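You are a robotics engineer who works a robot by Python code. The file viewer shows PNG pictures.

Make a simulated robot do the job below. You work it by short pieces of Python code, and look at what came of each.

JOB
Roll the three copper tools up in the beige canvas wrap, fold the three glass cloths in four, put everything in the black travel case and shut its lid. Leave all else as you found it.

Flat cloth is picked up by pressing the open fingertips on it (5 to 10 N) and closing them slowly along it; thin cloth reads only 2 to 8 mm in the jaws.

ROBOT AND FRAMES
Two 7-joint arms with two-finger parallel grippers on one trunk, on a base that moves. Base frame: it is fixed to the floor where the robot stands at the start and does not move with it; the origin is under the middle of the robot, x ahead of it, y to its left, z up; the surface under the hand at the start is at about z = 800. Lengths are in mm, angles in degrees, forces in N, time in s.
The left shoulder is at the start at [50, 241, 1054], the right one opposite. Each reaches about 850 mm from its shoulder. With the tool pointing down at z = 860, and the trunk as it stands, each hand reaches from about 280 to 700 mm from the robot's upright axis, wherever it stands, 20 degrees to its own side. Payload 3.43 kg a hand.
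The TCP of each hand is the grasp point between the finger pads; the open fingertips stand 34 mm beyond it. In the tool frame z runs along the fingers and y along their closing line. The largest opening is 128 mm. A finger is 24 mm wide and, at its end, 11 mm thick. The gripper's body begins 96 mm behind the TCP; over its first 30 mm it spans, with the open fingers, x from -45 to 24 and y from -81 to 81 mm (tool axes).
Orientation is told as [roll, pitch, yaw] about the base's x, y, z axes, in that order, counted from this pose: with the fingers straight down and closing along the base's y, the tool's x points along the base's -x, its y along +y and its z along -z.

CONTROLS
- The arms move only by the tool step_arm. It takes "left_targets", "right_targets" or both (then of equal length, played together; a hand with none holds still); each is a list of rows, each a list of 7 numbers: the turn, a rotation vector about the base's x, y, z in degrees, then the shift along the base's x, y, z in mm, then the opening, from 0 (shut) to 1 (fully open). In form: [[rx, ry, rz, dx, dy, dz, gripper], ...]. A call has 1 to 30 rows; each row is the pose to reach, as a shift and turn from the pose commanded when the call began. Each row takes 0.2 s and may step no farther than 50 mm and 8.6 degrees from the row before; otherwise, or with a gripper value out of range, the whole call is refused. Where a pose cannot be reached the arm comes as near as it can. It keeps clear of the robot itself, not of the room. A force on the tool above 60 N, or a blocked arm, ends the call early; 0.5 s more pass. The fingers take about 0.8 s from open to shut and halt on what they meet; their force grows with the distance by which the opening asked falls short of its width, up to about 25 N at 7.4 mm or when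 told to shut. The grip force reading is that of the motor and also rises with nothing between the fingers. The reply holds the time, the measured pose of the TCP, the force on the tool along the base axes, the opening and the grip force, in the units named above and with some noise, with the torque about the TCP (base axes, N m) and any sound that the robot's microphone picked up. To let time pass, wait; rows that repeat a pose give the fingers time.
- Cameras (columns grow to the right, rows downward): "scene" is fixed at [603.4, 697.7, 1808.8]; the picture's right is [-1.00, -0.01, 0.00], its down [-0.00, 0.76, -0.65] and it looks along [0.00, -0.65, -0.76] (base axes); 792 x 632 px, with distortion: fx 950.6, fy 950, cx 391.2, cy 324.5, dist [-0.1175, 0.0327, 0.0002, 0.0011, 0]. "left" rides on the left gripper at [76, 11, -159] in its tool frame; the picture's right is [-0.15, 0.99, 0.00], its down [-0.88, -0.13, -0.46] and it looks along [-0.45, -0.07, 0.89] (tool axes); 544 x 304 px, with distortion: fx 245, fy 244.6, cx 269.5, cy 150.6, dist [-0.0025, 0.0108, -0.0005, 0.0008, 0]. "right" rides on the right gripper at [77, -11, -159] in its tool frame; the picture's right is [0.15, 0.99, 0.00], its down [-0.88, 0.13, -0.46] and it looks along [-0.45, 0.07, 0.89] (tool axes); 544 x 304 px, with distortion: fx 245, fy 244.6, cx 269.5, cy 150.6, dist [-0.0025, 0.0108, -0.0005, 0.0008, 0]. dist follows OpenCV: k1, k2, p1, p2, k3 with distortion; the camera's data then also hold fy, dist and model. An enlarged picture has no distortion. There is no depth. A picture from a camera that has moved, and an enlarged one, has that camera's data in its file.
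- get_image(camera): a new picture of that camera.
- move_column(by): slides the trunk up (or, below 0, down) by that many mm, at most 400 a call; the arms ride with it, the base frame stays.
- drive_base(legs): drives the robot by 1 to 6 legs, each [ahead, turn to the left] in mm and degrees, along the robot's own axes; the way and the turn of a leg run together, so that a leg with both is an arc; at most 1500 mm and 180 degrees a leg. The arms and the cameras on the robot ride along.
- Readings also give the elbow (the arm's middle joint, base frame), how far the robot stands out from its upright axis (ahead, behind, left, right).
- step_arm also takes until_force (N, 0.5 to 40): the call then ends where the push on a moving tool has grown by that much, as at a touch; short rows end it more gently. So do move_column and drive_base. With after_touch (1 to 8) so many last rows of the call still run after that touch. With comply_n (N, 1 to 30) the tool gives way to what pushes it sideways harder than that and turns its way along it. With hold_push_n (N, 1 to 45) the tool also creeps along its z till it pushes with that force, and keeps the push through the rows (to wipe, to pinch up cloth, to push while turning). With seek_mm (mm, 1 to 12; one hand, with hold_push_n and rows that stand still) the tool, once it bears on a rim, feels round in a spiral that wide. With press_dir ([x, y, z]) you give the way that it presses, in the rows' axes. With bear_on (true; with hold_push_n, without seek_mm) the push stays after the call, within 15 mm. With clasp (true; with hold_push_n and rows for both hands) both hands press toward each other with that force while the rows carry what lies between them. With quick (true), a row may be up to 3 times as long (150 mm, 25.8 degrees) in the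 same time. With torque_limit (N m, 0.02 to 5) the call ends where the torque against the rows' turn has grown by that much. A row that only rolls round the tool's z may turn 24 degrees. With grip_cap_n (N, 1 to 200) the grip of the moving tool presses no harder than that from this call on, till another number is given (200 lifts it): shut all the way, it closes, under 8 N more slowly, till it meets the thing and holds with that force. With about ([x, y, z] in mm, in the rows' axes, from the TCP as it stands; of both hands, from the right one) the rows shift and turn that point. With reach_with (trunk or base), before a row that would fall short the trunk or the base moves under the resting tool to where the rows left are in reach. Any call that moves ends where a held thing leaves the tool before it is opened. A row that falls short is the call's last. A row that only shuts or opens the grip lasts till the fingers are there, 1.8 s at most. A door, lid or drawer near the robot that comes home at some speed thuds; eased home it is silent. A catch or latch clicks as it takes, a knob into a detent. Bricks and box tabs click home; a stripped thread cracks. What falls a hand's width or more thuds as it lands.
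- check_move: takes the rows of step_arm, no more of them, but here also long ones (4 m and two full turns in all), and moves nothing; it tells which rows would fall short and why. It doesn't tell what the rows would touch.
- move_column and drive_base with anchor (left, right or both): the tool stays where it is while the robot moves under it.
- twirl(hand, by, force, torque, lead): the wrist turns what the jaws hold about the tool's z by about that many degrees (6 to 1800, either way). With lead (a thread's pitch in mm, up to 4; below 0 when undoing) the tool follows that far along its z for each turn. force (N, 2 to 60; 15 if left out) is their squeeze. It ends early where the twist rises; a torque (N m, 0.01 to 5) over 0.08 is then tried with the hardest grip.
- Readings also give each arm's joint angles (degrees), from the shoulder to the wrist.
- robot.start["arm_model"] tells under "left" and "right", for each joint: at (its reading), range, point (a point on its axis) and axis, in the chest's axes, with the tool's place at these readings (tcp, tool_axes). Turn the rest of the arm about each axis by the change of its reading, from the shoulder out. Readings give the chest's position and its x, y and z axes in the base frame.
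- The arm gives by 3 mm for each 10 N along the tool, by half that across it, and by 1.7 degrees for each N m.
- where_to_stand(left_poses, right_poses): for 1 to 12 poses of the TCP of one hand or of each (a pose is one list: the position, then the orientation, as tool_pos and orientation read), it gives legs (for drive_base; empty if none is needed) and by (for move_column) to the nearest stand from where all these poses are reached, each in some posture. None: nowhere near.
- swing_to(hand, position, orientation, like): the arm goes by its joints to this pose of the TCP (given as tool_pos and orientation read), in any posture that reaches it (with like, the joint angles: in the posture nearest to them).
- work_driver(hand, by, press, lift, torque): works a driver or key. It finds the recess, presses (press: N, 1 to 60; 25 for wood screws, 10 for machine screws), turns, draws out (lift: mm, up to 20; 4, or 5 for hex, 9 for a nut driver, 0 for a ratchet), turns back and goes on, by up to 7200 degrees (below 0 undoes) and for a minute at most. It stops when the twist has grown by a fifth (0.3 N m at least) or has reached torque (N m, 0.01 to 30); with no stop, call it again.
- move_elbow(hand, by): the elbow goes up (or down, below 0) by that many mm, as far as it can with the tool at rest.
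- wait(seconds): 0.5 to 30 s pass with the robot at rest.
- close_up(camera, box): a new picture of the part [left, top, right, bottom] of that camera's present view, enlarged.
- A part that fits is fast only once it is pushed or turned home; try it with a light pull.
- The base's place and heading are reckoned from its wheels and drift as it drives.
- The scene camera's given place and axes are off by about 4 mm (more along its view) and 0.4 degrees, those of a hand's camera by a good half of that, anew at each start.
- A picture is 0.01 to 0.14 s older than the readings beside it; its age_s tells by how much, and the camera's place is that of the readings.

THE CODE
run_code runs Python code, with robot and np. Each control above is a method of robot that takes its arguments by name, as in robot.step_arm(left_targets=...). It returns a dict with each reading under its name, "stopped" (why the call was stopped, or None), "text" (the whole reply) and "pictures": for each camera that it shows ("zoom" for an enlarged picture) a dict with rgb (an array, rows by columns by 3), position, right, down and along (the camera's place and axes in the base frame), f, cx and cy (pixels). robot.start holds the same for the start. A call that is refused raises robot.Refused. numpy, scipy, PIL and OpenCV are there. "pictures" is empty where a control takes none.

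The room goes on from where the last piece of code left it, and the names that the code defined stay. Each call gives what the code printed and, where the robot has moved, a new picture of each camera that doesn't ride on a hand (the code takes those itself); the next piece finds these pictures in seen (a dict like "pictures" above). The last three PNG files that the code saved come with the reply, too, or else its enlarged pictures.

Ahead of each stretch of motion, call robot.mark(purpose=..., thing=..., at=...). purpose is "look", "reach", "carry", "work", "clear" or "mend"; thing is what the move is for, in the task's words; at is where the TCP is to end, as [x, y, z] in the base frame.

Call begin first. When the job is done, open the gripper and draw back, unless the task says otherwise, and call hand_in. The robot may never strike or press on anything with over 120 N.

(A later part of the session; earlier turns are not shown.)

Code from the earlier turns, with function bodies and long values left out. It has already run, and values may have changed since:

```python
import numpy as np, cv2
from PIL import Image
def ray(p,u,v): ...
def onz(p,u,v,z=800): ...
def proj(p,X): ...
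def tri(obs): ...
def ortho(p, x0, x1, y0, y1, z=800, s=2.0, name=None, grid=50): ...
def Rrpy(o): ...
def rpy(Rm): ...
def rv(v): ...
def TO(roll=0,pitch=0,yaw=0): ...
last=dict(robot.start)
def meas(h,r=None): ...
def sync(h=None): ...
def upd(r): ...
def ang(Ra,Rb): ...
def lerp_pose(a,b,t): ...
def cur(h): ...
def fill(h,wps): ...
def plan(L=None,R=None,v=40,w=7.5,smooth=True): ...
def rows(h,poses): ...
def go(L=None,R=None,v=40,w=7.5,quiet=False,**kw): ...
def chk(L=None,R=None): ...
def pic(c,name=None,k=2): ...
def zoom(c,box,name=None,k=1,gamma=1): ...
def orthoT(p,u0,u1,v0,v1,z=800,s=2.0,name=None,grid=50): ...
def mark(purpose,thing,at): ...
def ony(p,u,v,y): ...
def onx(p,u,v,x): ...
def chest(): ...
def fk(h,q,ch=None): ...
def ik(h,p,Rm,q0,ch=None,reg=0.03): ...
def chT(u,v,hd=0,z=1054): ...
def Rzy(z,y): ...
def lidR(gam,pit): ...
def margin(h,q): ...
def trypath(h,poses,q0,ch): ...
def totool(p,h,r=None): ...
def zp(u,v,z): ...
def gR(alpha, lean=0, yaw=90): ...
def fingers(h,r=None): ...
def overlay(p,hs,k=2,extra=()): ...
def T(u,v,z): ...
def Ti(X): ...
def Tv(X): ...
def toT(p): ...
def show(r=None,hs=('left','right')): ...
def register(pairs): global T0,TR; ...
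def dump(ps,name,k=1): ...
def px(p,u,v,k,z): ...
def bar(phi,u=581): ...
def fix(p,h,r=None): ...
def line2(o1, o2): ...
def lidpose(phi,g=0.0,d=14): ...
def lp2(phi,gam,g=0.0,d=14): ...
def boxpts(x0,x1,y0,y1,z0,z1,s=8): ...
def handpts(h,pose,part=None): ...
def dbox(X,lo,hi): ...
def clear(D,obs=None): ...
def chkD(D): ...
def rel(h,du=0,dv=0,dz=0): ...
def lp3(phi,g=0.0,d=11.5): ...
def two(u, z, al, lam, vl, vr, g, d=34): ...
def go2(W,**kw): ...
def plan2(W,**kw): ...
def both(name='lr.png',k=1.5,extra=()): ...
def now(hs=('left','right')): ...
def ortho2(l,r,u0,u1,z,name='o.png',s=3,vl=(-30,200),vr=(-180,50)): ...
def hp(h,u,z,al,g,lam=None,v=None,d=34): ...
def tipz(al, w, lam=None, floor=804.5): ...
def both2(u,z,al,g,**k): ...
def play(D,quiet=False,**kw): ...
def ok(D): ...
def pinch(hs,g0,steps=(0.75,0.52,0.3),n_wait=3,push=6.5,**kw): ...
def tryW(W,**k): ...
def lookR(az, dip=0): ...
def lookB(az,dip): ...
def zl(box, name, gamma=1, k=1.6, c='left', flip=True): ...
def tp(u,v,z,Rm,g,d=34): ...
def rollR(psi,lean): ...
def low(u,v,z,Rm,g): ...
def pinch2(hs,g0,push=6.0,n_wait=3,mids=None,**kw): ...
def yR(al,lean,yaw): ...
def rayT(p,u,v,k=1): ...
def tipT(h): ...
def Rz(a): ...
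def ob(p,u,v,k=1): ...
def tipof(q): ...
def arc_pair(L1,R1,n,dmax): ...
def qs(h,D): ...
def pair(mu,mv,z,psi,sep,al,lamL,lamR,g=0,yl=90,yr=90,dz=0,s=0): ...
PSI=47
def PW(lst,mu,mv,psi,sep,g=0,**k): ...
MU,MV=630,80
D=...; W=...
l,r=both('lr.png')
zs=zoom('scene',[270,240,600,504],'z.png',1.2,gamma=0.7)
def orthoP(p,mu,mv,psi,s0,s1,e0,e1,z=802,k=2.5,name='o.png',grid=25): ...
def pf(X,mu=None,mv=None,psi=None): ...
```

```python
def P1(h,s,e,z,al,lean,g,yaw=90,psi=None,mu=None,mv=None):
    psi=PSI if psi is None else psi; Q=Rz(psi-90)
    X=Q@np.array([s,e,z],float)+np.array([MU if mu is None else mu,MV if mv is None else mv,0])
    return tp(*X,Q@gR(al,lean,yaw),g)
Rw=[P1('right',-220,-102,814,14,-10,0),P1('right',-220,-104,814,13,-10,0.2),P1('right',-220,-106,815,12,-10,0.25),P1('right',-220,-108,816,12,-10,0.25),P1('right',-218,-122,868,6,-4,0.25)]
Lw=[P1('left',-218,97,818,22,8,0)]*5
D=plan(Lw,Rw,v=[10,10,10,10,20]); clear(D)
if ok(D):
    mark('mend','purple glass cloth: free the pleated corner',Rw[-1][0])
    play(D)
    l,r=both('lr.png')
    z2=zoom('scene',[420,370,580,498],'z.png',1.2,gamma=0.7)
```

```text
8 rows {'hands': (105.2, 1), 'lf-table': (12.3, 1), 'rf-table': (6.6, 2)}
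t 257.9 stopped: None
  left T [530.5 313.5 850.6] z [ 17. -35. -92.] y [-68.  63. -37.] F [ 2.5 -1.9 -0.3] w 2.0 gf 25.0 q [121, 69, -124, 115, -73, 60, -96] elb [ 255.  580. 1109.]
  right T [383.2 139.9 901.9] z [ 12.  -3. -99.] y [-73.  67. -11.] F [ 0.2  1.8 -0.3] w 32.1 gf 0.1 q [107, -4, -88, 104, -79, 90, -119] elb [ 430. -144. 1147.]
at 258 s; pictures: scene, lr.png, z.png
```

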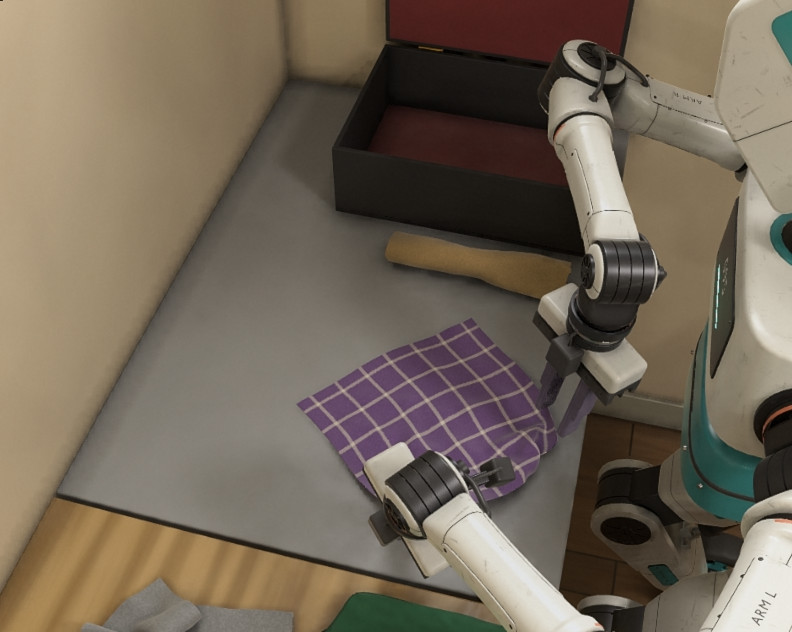

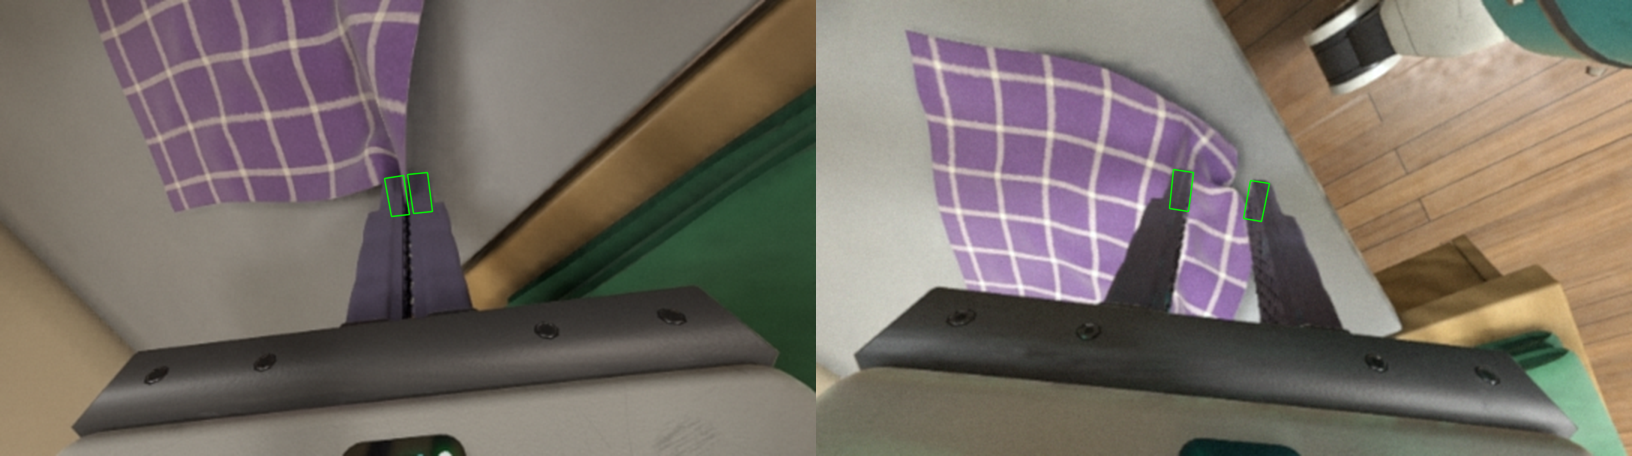

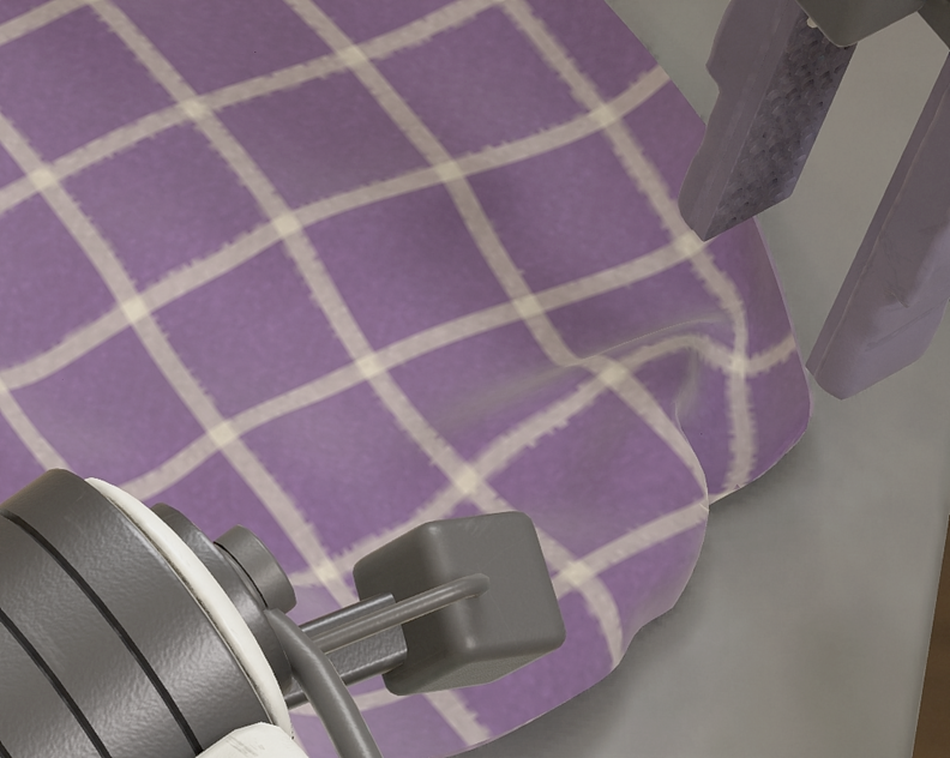

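```python
Lw=[tp(545,280,900,Rz(-35)@gR(22,8,90),0),tp(565,230,1060,Rz(-15)@gR(26,8,90),0),tp(570,190,1205,gR(36,8,90),0)]
Rw=[tp(420,60,930,Rz(10)@gR(6,-6,0),0.25),tp(500,-20,985,gR(5,-30,-45),0.25),tp(570,-10,1005,gR(0,-62,-90),0.25)]
D=plan(Lw,Rw,v=32,w=8); clear(D); o=ok(D); print(o); qs('left',D); qs('right',D)
```

```text
21 rows {'hands': (116.6, 0), 'lf-table': (28.7, 0)}
True
left 0.0 13.7 [ 156.   34. -109.   89.  -60.   84.  -39.] [ 256.  452. 1297.]
right 0.0 23.7 [ 90.  53. -76.  94. -40.  63. -55.] [ 336. -423. 1060.]
at 258 s; pictures: scene
```

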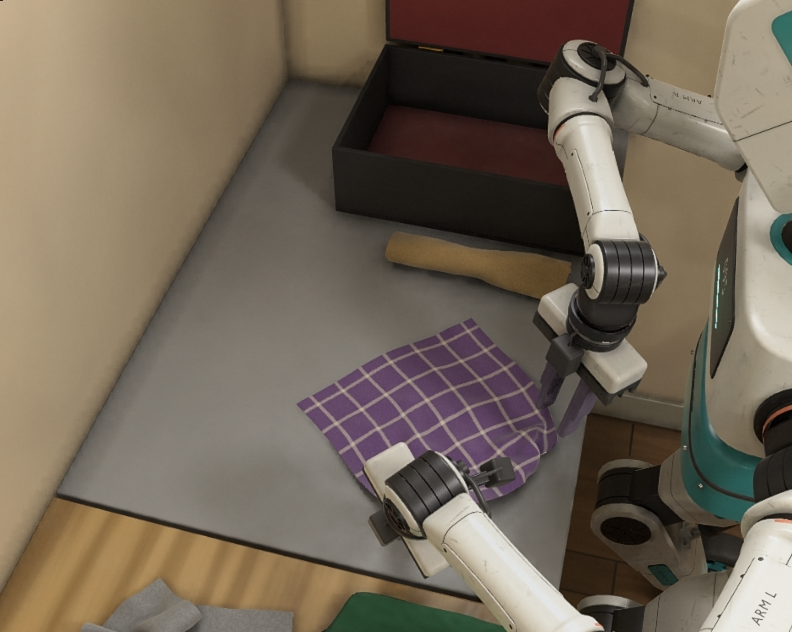

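```python
Lw=[tp(545,280,900,Rz(-35)@gR(22,8,90),0),tp(565,245,1060,Rz(-15)@gR(26,8,90),0),tp(570,220,1205,gR(36,8,90),0)]
Rw=[tp(420,70,930,Rz(10)@gR(6,-6,0),0.25),tp(500,10,985,gR(5,-30,-45),0.25),tp(570,25,1005,gR(0,-62,-90),0.25)]
D=plan(Lw,Rw,v=32,w=8); clear(D)
if ok(D):
    mark('mend','purple glass cloth: hang it to free the tucked corner',Lw[-1][0])
    play(D)
    l,r=both('lr.png')
    zs=zoom('scene',[250,150,600,480],'z.png',1.2,gamma=0.7)
```

```text
21 rows {'hands': (114.7, 0), 'lf-table': (28.7, 0)}
t 262.6 stopped: None
  left T [ 549.2  226.2 1233.6] z [ 58. -13. -80.] y [-81.   0. -59.] F [ 2.  -0.8 -0.4] w 2.0 gf 25.3 q [153, 39, -103, 90, -64, 88, -40] elb [ 262.  475. 1278.]
  right T [ 569.8   -5.3 1021. ] z [ -0.  89. -46.] y [100.   0.   0.] F [0.5 3.3 0.1] w 32.1 gf 0.0 q [90, 49, -76, 95, -42, 59, -53] elb [ 352. -410. 1059.]
at 263 s; pictures: scene, lr.png, z.png
```

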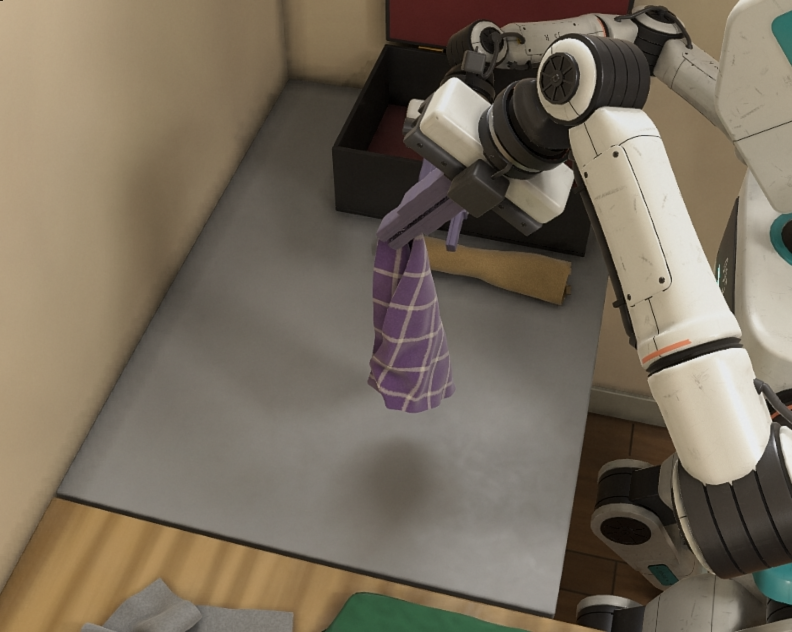

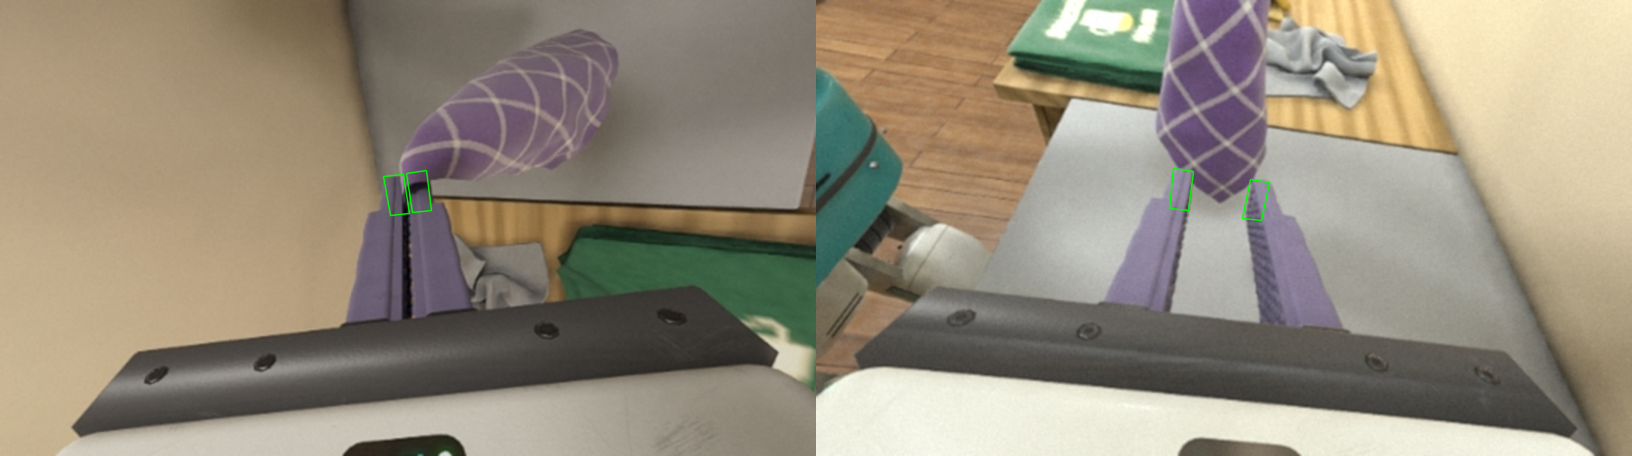

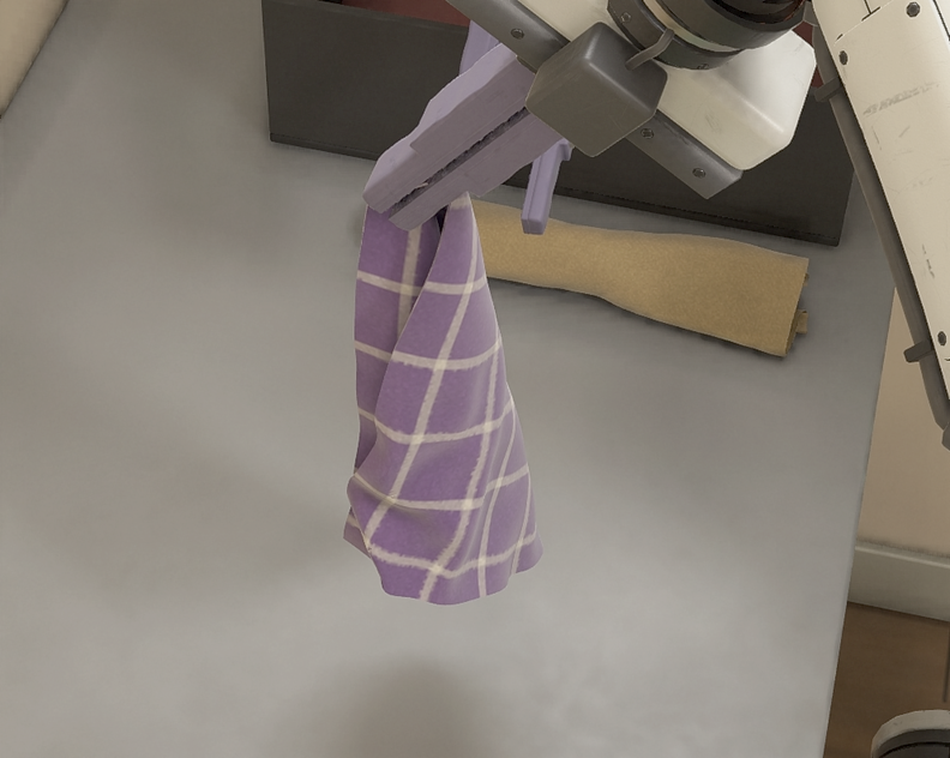

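```python
for az,al in ((25,72),(15,72),(5,70)):
    Lw=[tp(610,200,1200,Rz(az)@gR(al,0,0),0)]
    Rw=[tp(530,50,985,Rz(55)@gR(62,0,180),0.25)]
    print(ang(cur('left')[1],Lw[0][1]),ang(cur('right')[1],Rw[0][1]))
    D=plan(Lw,Rw,v=32,w=7.5); clear(D); o=ok(D); print(az,o); qs('left',D); qs('right',D)
```

```text
87.69615200854358 35.00000000000001
12 rows {'hands': (114.4, 11)}
25 True
left 0.0 12.8 [ 157.   17. -115.  109. -100.   91.  -77.] [ 266.  367. 1329.]
right 0.0 8.0 [ 103.   57.  -90.  136. -113.   38.   41.] [ 316. -435. 1095.]
91.3194023542811 35.00000000000001
13 rows {'hands': (135.8, 12)}
15 True
left 0.0 12.7 [ 157.   26. -113.  116. -104.   84.  -82.] [ 259.  414. 1316.]
right 0.0 8.0 [ 103.   57.  -90.  136. -113.   38.   41.] [ 316. -435. 1096.]
94.88786567794041 35.00000000000001
13 rows {'hands': (164.1, 12)}
5 True
left 0.0 14.2 [ 156.   36. -110.  119. -105.   77.  -92.] [ 256.  461. 1291.]
right 0.0 8.0 [ 103.   57.  -90.  136. -113.   38.   41.] [ 316. -435. 1096.]
at 266 s; pictures: scene
```

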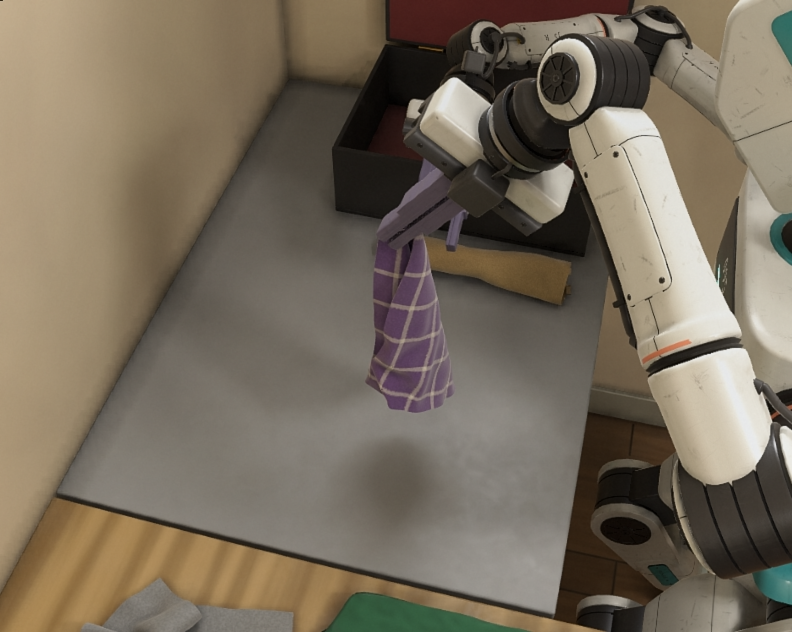

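```python
Lw=[tp(610,205,1205,Rz(15)@gR(72,0,-8),0)]
D=plan(L=Lw,v=32,w=7.5); clear(D)
if ok(D):
    mark('mend','purple glass cloth: hang it to free the tucked corner',Lw[-1][0])
    play(D)
    zs=zoom('scene',[250,150,600,480],'z.png',1.2,gamma=0.7)
    l,r=both('lr.png')
```

```text
14 rows {'hands': (207.7, 13)}
t 269.7 stopped: None
  left T [ 578.3  197.5 1217.1] z [ 92.  25. -30.] y [-22.  97.  13.] F [2.2 0.1 1.1] w 2.0 gf 25.4 q [152, 28, -107, 116, -107, 90, -93] elb [ 279.  427. 1299.]
at 270 s; pictures: scene, z.png, lr.png
```

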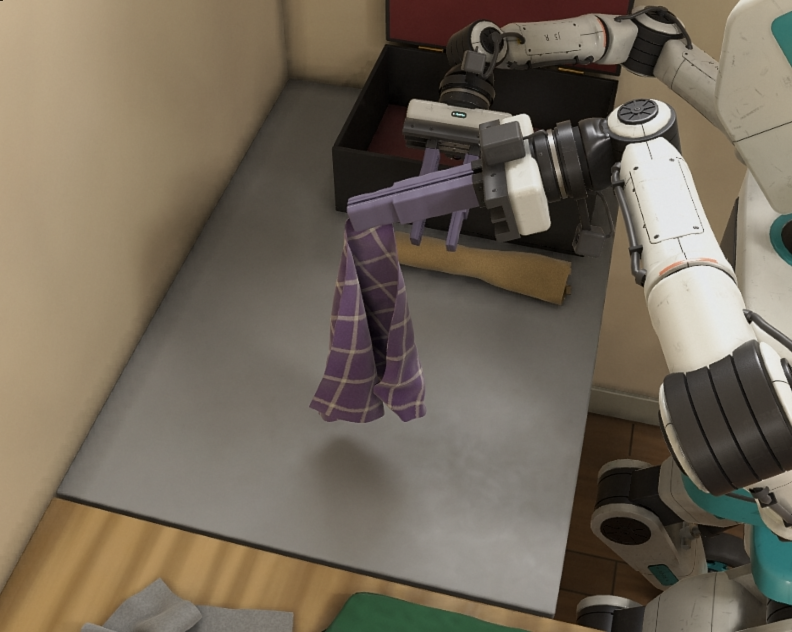

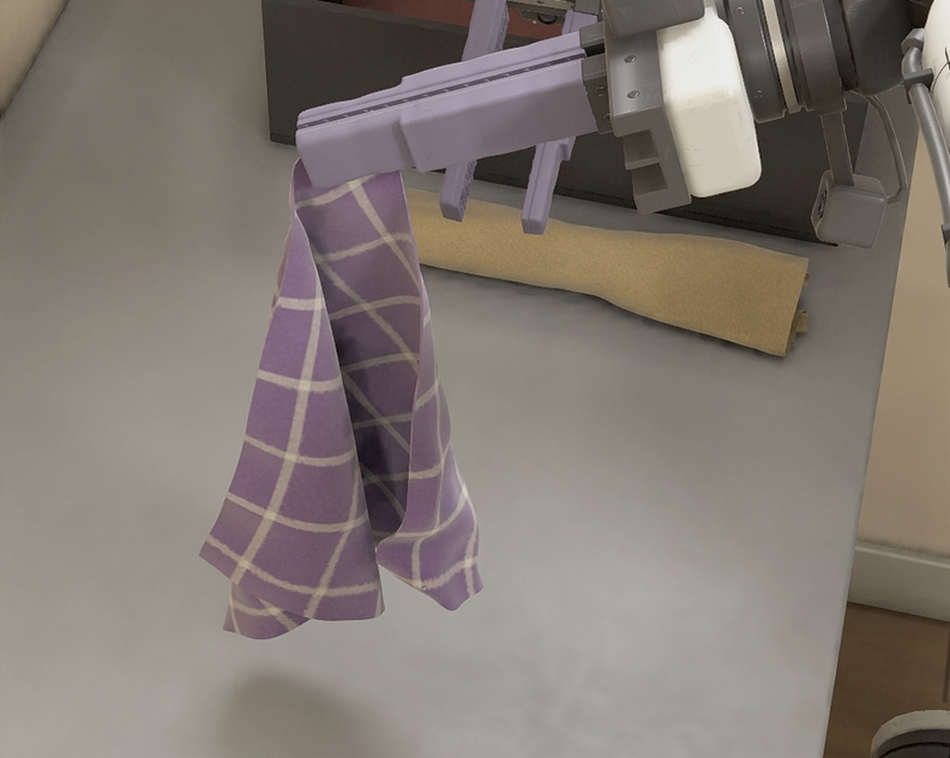

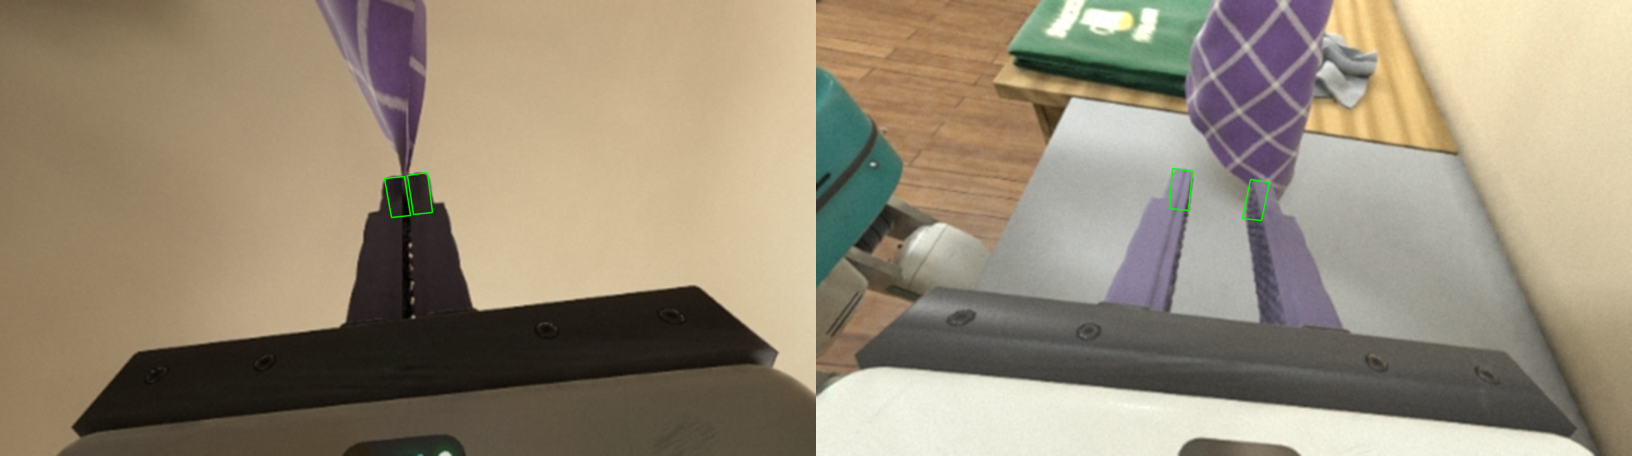

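```python
zs=zoom('scene',[295,335,445,445],'z.png',1.5,gamma=0.7)
zr=fix(zoom('right',[200,0,380,150],'r.png',2),'right')
```

```text
at 273 s; pictures: z.png, r.png
```

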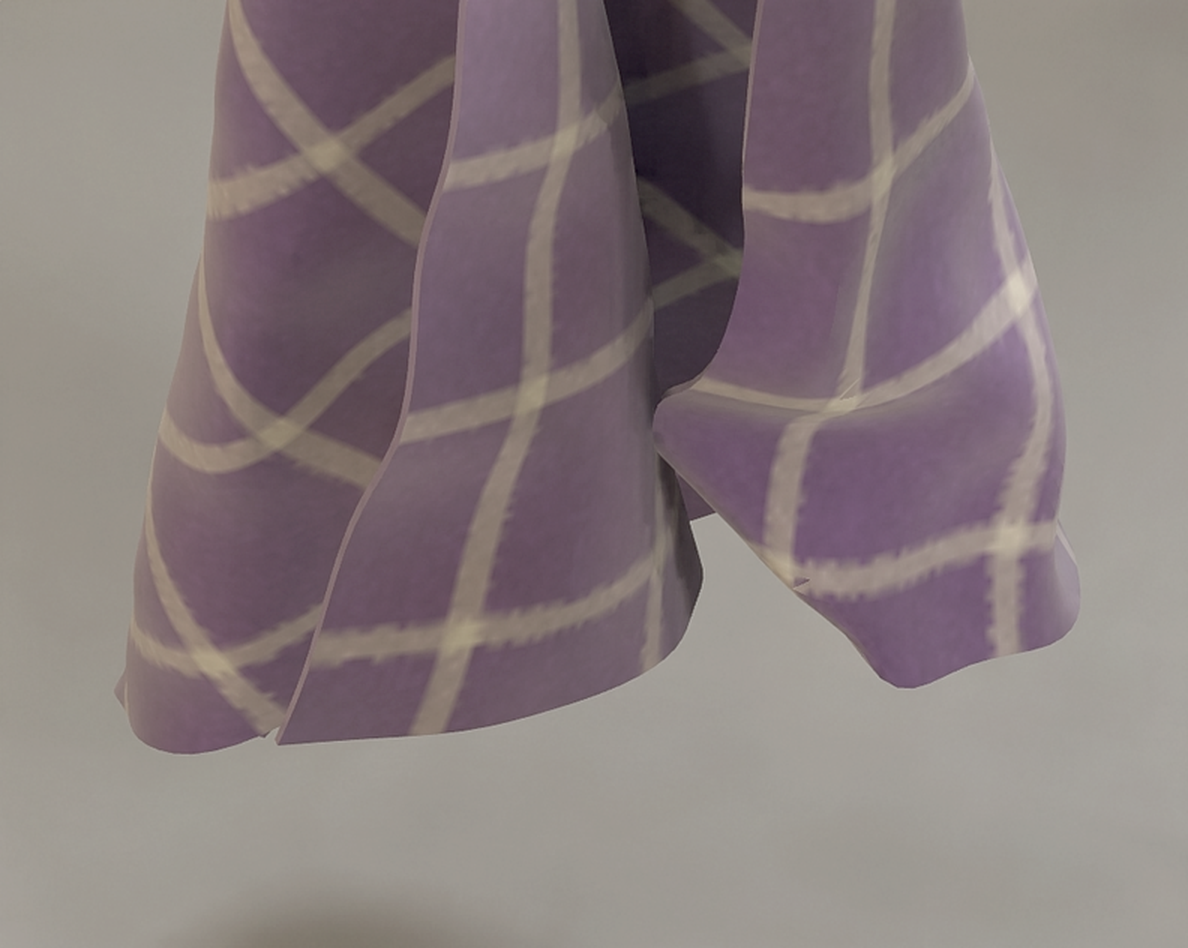

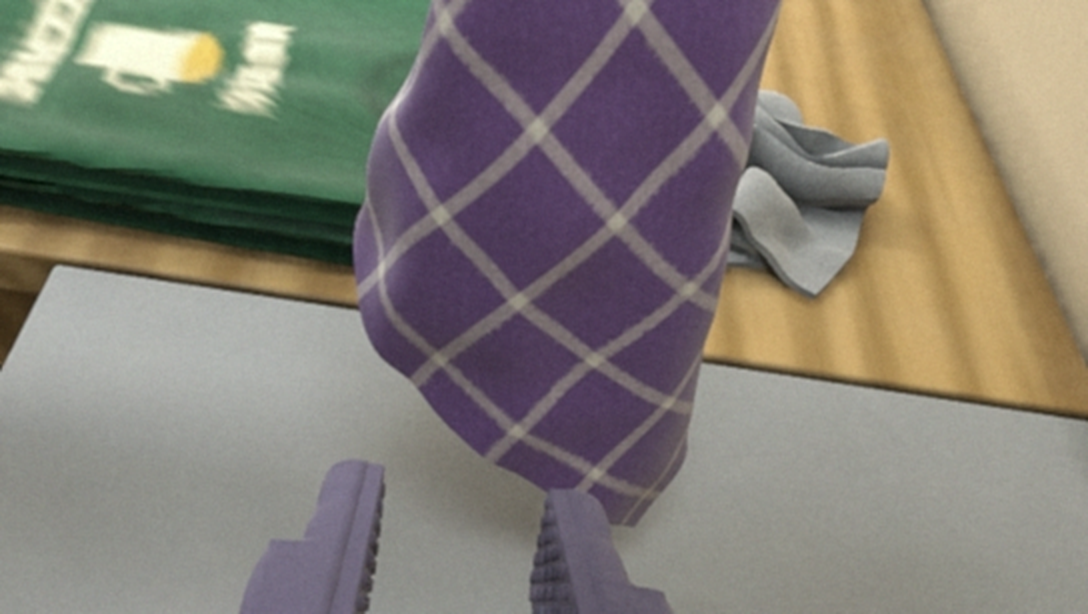

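```python
def seqq(h,poses,q0):
    D={h:[]}; a=poses[0]
    for b in poses[1:]:
        n=max(2,int(ang(a[1],b[1])/15)+1,int(np.linalg.norm(a[0]-b[0])/60)+1)
        D[h]+=[lerp_pose(a,b,(j+1)/n) for j in range(n)]; a=b
    return D
def rep(h,poses):
    q=np.array(last[h+'_joint angles'],float); a=cur(h)
    for b in poses:
        D=seqq(h,[a,b],q); E,M,el,Q=trypath(h,[(x[0],x[1]) for x in D[h]],q,chest()); q=Q[-1]; a=b
        print('  ',h[0],tipof(b).round(),round(E,1),round(M),q.round().astype(int).tolist(),el[-1].round())
print('(i)')
psi=132
H=tp(560,190,1205,Rz(-52)@gR(52,0,0),0)
W=[pair(600,80,z,psi,245,al,42,8,yl=-90,yr=-90,s=s) for s,z,al in ((30,1085,22),(-140,900,20),(-60,890,10),(30,815,5))]
rep('left',[H]+[w[0] for w in W]); rep('right',[tp(600,130,950,Rz(25)@gR(0,-62,-90),0.2)]+[w[1] for w in W])
print('(ii)')
psi=85
W=[pair(680,100,z,psi,245,al,42,8,yl=-90,yr=-90,s=s) for s,z,al in ((30,1085,25),(-220,830,15),(-100,900,10),(20,815,5))]
rep('left',[tp(590,210,1200,gR(25,0,90),0),tp(590,220,1195,gR(20,10,180),0),tp(580,230,1200,gR(15,38,270),0)]+[w[0] for w in W]); rep('right',[w[1] for w in W])
```

```text
(i)
   l [ 560.  190. 1205.] 0.3 3 [103, 45, -40, 97, -78, 95, -169] [ 360.  507. 1119.]
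   l [ 540.  191. 1085.] 0.0 5 [99, 50, -49, 126, -94, 97, -161] [ 350.  521. 1099.]
   l [414.  77. 900.] 44.2 3 [93, 14, -74, 141, -110, 109, -114] [ 445.  353. 1073.]
   l [473. 131. 890.] 41.5 3 [75, 49, -60, 141, -109, 85, -145] [ 355.  516. 1006.]
   l [540. 191. 815.] 9.5 3 [57, 68, -63, 135, -119, 57, -161] [261. 575. 988.]
   r [600. 130. 950.] 0.0 30 [87, 13, -77, 48, -39, 85, -79] [ 443. -237. 1043.]
   r [ 704.    9. 1085.] 0.0 19 [118, 6, -90, 32, -64, 95, -101] [ 410. -199. 1200.]
   r [ 578. -105.  900.] 0.0 26 [108, 51, -96, 103, -72, 75, -82] [ 335. -416. 1117.]
   r [637. -51. 890.] 0.0 32 [106, 28, -97, 75, -69, 83, -86] [ 409. -315. 1128.]
   r [704.   9. 815.] 0.1 24 [96, 1, -99, 34, -70, 86, -101] [ 446. -175. 1080.]
(ii)
   l [ 590.  210. 1200.] 0.0 12 [144, 25, -98, 70, -67, 103, -44] [ 314.  408. 1286.]
   l [ 590.  220. 1195.] 0.0 12 [147, 29, -107, 67, -53, 98, 39] [ 301.  427. 1285.]
   l [ 580.  230. 1200.] 0.0 15 [147, 41, -117, 67, -28, 89, 116] [ 282.  488. 1254.]
   l [ 721.  219. 1085.] 0.0 28 [123, 36, -114, 52, -28, 75, 89] [ 366.  461. 1190.]
   l [472. 241. 830.] 0.0 14 [125, 82, -133, 124, -56, 49, 103] [ 197.  602. 1075.]
   l [591. 231. 900.] 0.0 17 [120, 57, -123, 93, -35, 60, 98] [ 305.  548. 1134.]
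   l [711. 220. 815.] 0.0 26 [96, 31, -117, 45, -25, 73, 82] [ 416.  438. 1074.]
   r [ 699.  -25. 1085.] 0.0 28 [125, 16, -96, 63, -76, 87, -39] [ 386. -255. 1225.]
   r [450.  -3. 830.] 0.0 12 [115, 30, -106, 132, -92, 69, 16] [ 390. -324. 1167.]
   r [570. -13. 900.] 0.0 22 [114, 29, -100, 100, -76, 78, -16] [ 393. -319. 1166.]
   r [689. -24. 815.] 0.0 39 [100, 16, -103, 63, -76, 76, -41] [ 436. -255. 1100.]
at 273 s; pictures: none, as the robot has not moved
```

```python
Lw=[tp(595,212,1205,gR(28,0,90),0),tp(590,222,1203,gR(20,10,180),0),tp(580,230,1205,gR(10,38,270),0)]
D=plan(L=Lw,v=32,w=8.4); clear(D)
if ok({'left':D['left'][:30]}) and ok(D):
    mark('mend','purple glass cloth: turn a clean corner to the right hand',Lw[-1][0])
    play(D)
    pic('scene'); pic('scene')
    zs=zoom('scene',[250,150,600,480],'z.png',1.2,gamma=0.7)
    l,r=both('lr.png')
```

```text
35 rows {'hands': (204.8, 0)}
left hand would fall short: row 23, 24, 25, 26, 27, 28, 29, 30 (row 23: joint 7 at its end (1 is at the shoulder); short by 0.0 mm and 120.0 degrees; another posture of the arm reaches the last pose; with reach_with the robot looks for a place from which the rows are in reach)
at 273 s; pictures: scene
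```

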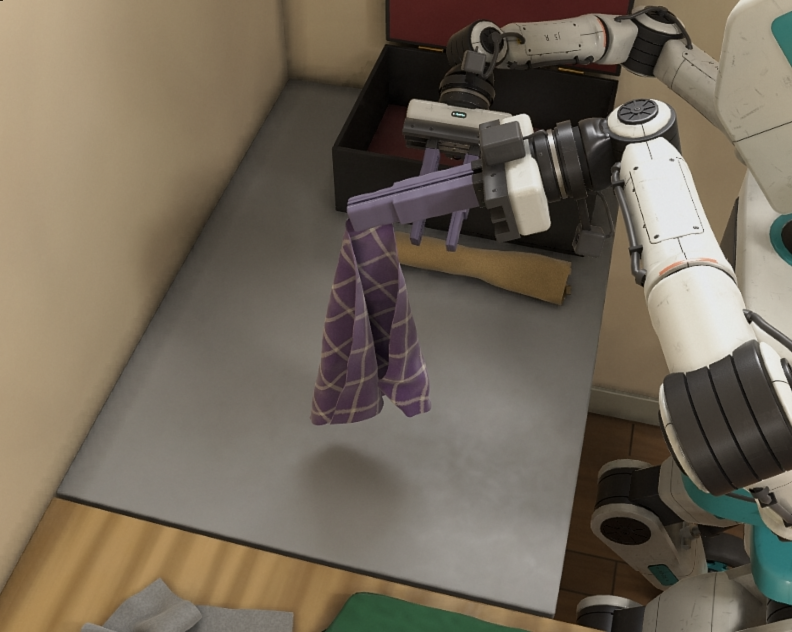

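```python
A={'left':D['left'][:18]}; B={'left':D['left'][18:]}
if ok(A):
    mark('mend','purple glass cloth: turn a clean corner to the right hand',Lw[-1][0])
    play(A,quiet=True)
    if ok(B):
        play(B)
        pic('scene'); pic('scene')
    zs=zoom('scene',[250,150,600,480],'z.png',1.2,gamma=0.7)
    l,r=both('lr.png')
```

```text
t 280.5 stopped: None
  left T [ 574.5  252.6 1232.4] z [ 14. -62. -77.] y [98.  0. 18.] F [-1.3 -0.9  2. ] w 2.0 gf 25.6 q [144, 39, -114, 60, -28, 95, 118] elb [ 299.  475. 1253.]
at 281 s; pictures: scene, z.png, lr.png
```

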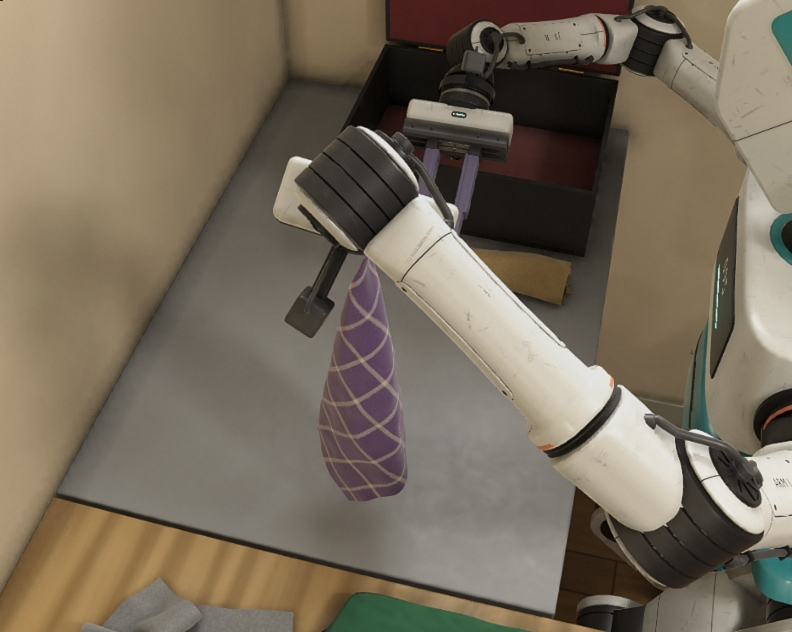

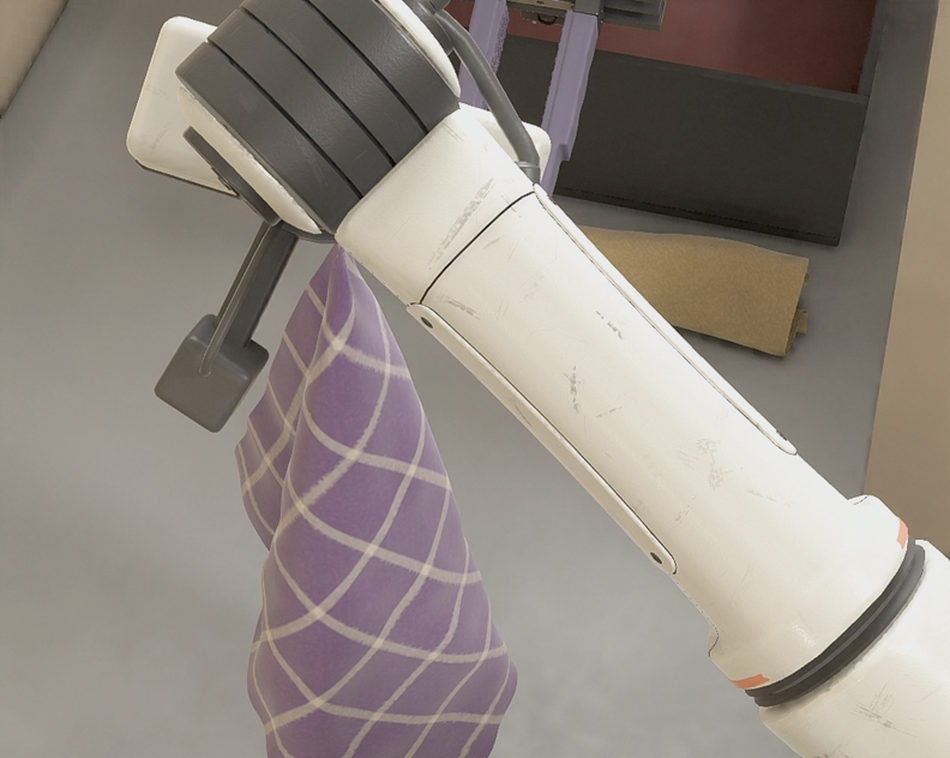

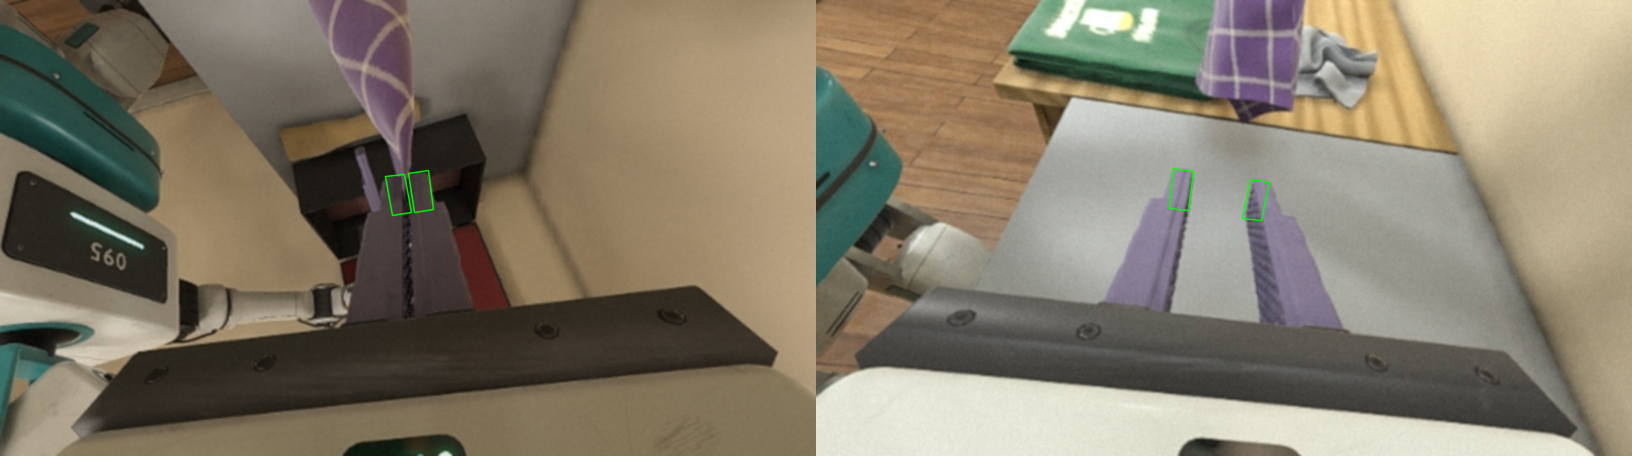

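```python
import time; time.sleep(3)
zr=fix(zoom('right',[190,0,390,130],'r.png',2),'right')
zs=zoom('scene',[250,230,500,520],'z.png',1.2,gamma=0.7)
zr2=fix(zoom('right',[190,0,390,130],'r2.png',2),'right')
```

```text
at 286 s; pictures: r.png, z.png, r2.png
```

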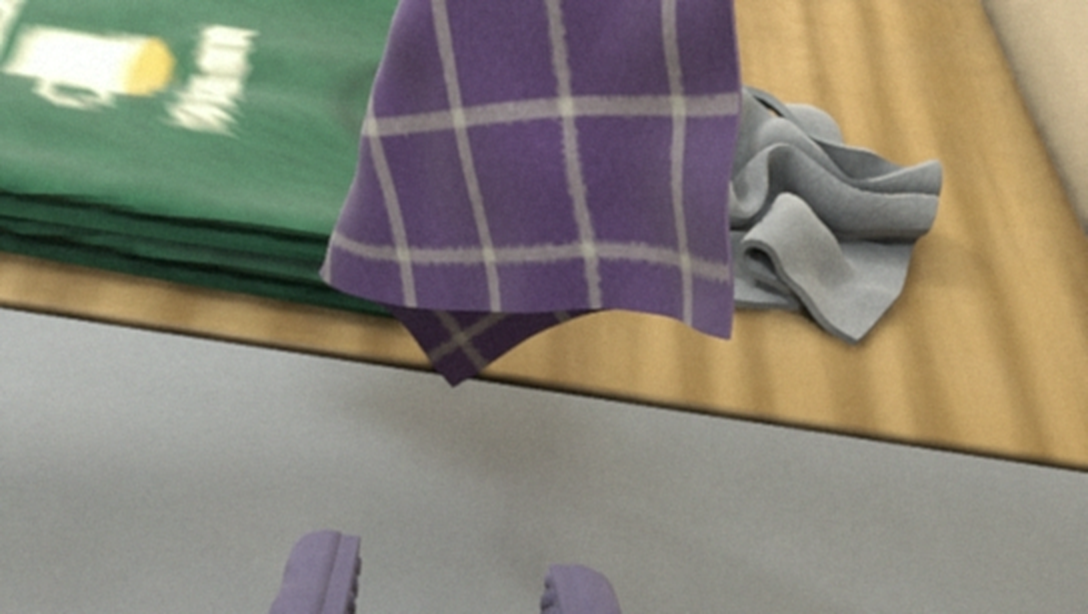

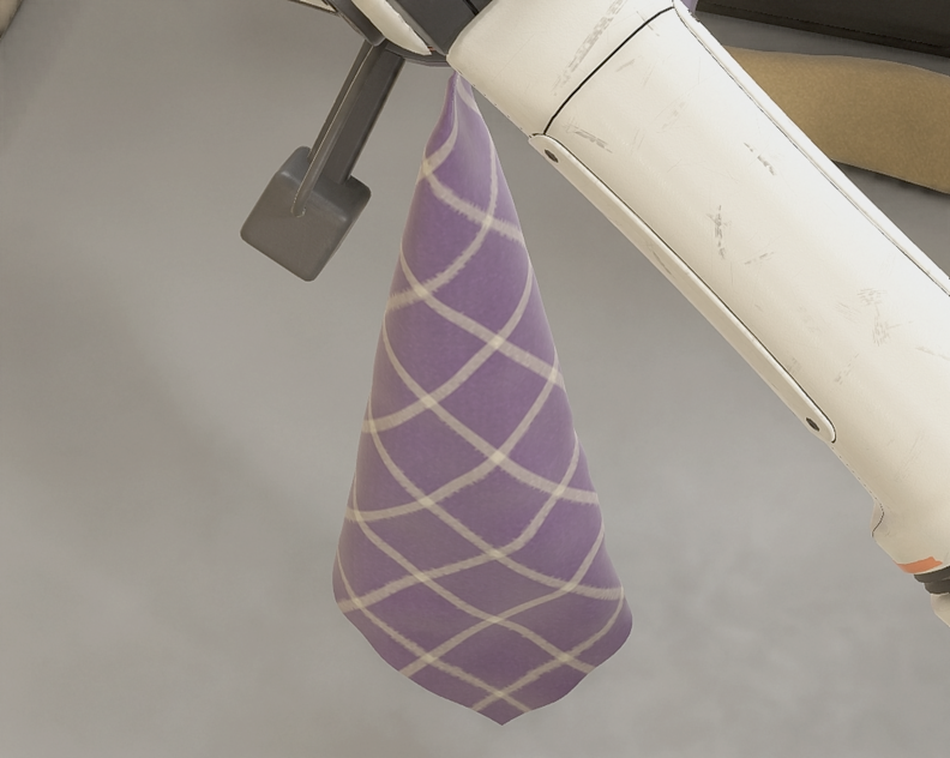

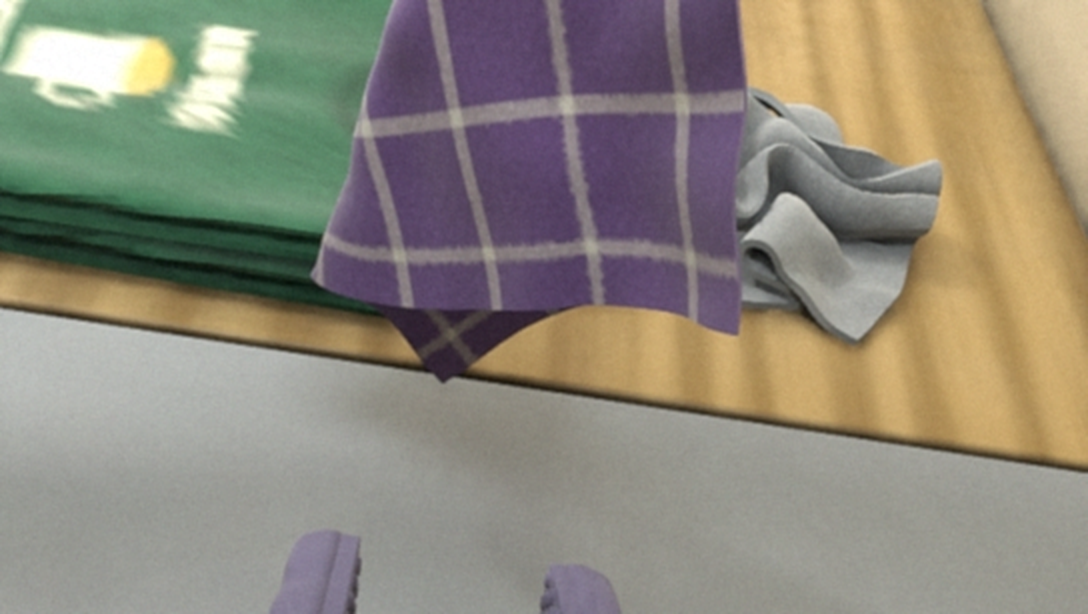

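```python
G=tipT('left'); print(G)
def at_dist(p,u,v,k,G,d,near=True):
    o,r=rayT(p,u,v,k); b=(G-o)@r; h2=d*d-(np.linalg.norm(G-o)**2-b*b)
    if h2<0: return o+r*b,round(np.linalg.norm(o+r*b-G))
    return [(o+r*(b+s*np.sqrt(h2))).round() for s in(-1,1)]
for d in (250,256,262): print(d,at_dist(zr2,735,335,2,G,d))
for uv in ((600,305),(498,308),(407,305),(315,278)): print(uv,at_dist(zr2,*uv,2,G,1))
print(tri([ob(zr2,448,382,2),ob(zs,502,724,1.2)]))
```

```text
[ 579.2  231.5 1206.2]
250 [array([ 600.,   20., 1075.]), array([646., 168., 974.])]
256 [array([ 596.,    8., 1083.]), array([650., 180., 966.])]
262 [array([ 593.,   -3., 1091.]), array([653., 191., 958.])]
(600, 305) (array([ 595.9,  103.2, 1019.9]), 227)
(498, 308) (array([ 574.6,  100.5, 1017.2]), 230)
(407, 305) (array([ 555.6,   97.1, 1016.8]), 233)
(315, 278) (array([ 536.2,   97.3, 1019.6]), 234)
(array([566.3, 290.8, 844.1]), [7.4, 7.4])
at 286 s; pictures: none, as the robot has not moved
```

```python
Lw=[tp(575,228,1205,gR(6,24,218),0)]
D=plan(L=Lw,v=32,w=5); clear(D)
if ok(D):
    mark('mend','purple glass cloth: turn a clean corner to the right hand',Lw[-1][0])
    play(D)
    time.sleep(3)
    zr=fix(zoom('right',[170,0,390,150],'r.png',2),'right')
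    zs=zoom('scene',[250,230,500,520],'z.png',1.2,gamma=0.7)
    pic('left','l.png',2)
```

```text
11 rows {'hands': (268.1, 10)}
t 289.1 stopped: None
  left T [ 571.5  243.4 1237. ] z [  9. -41. -91.] y [ 58. -72.  38.] F [-1.3 -2.  -2.7] w 2.0 gf 24.9 q [141, 28, -106, 49, -40, 109, 71] elb [ 325.  424. 1269.]
at 291 s; pictures: scene, r.png, z.png, l.png
```

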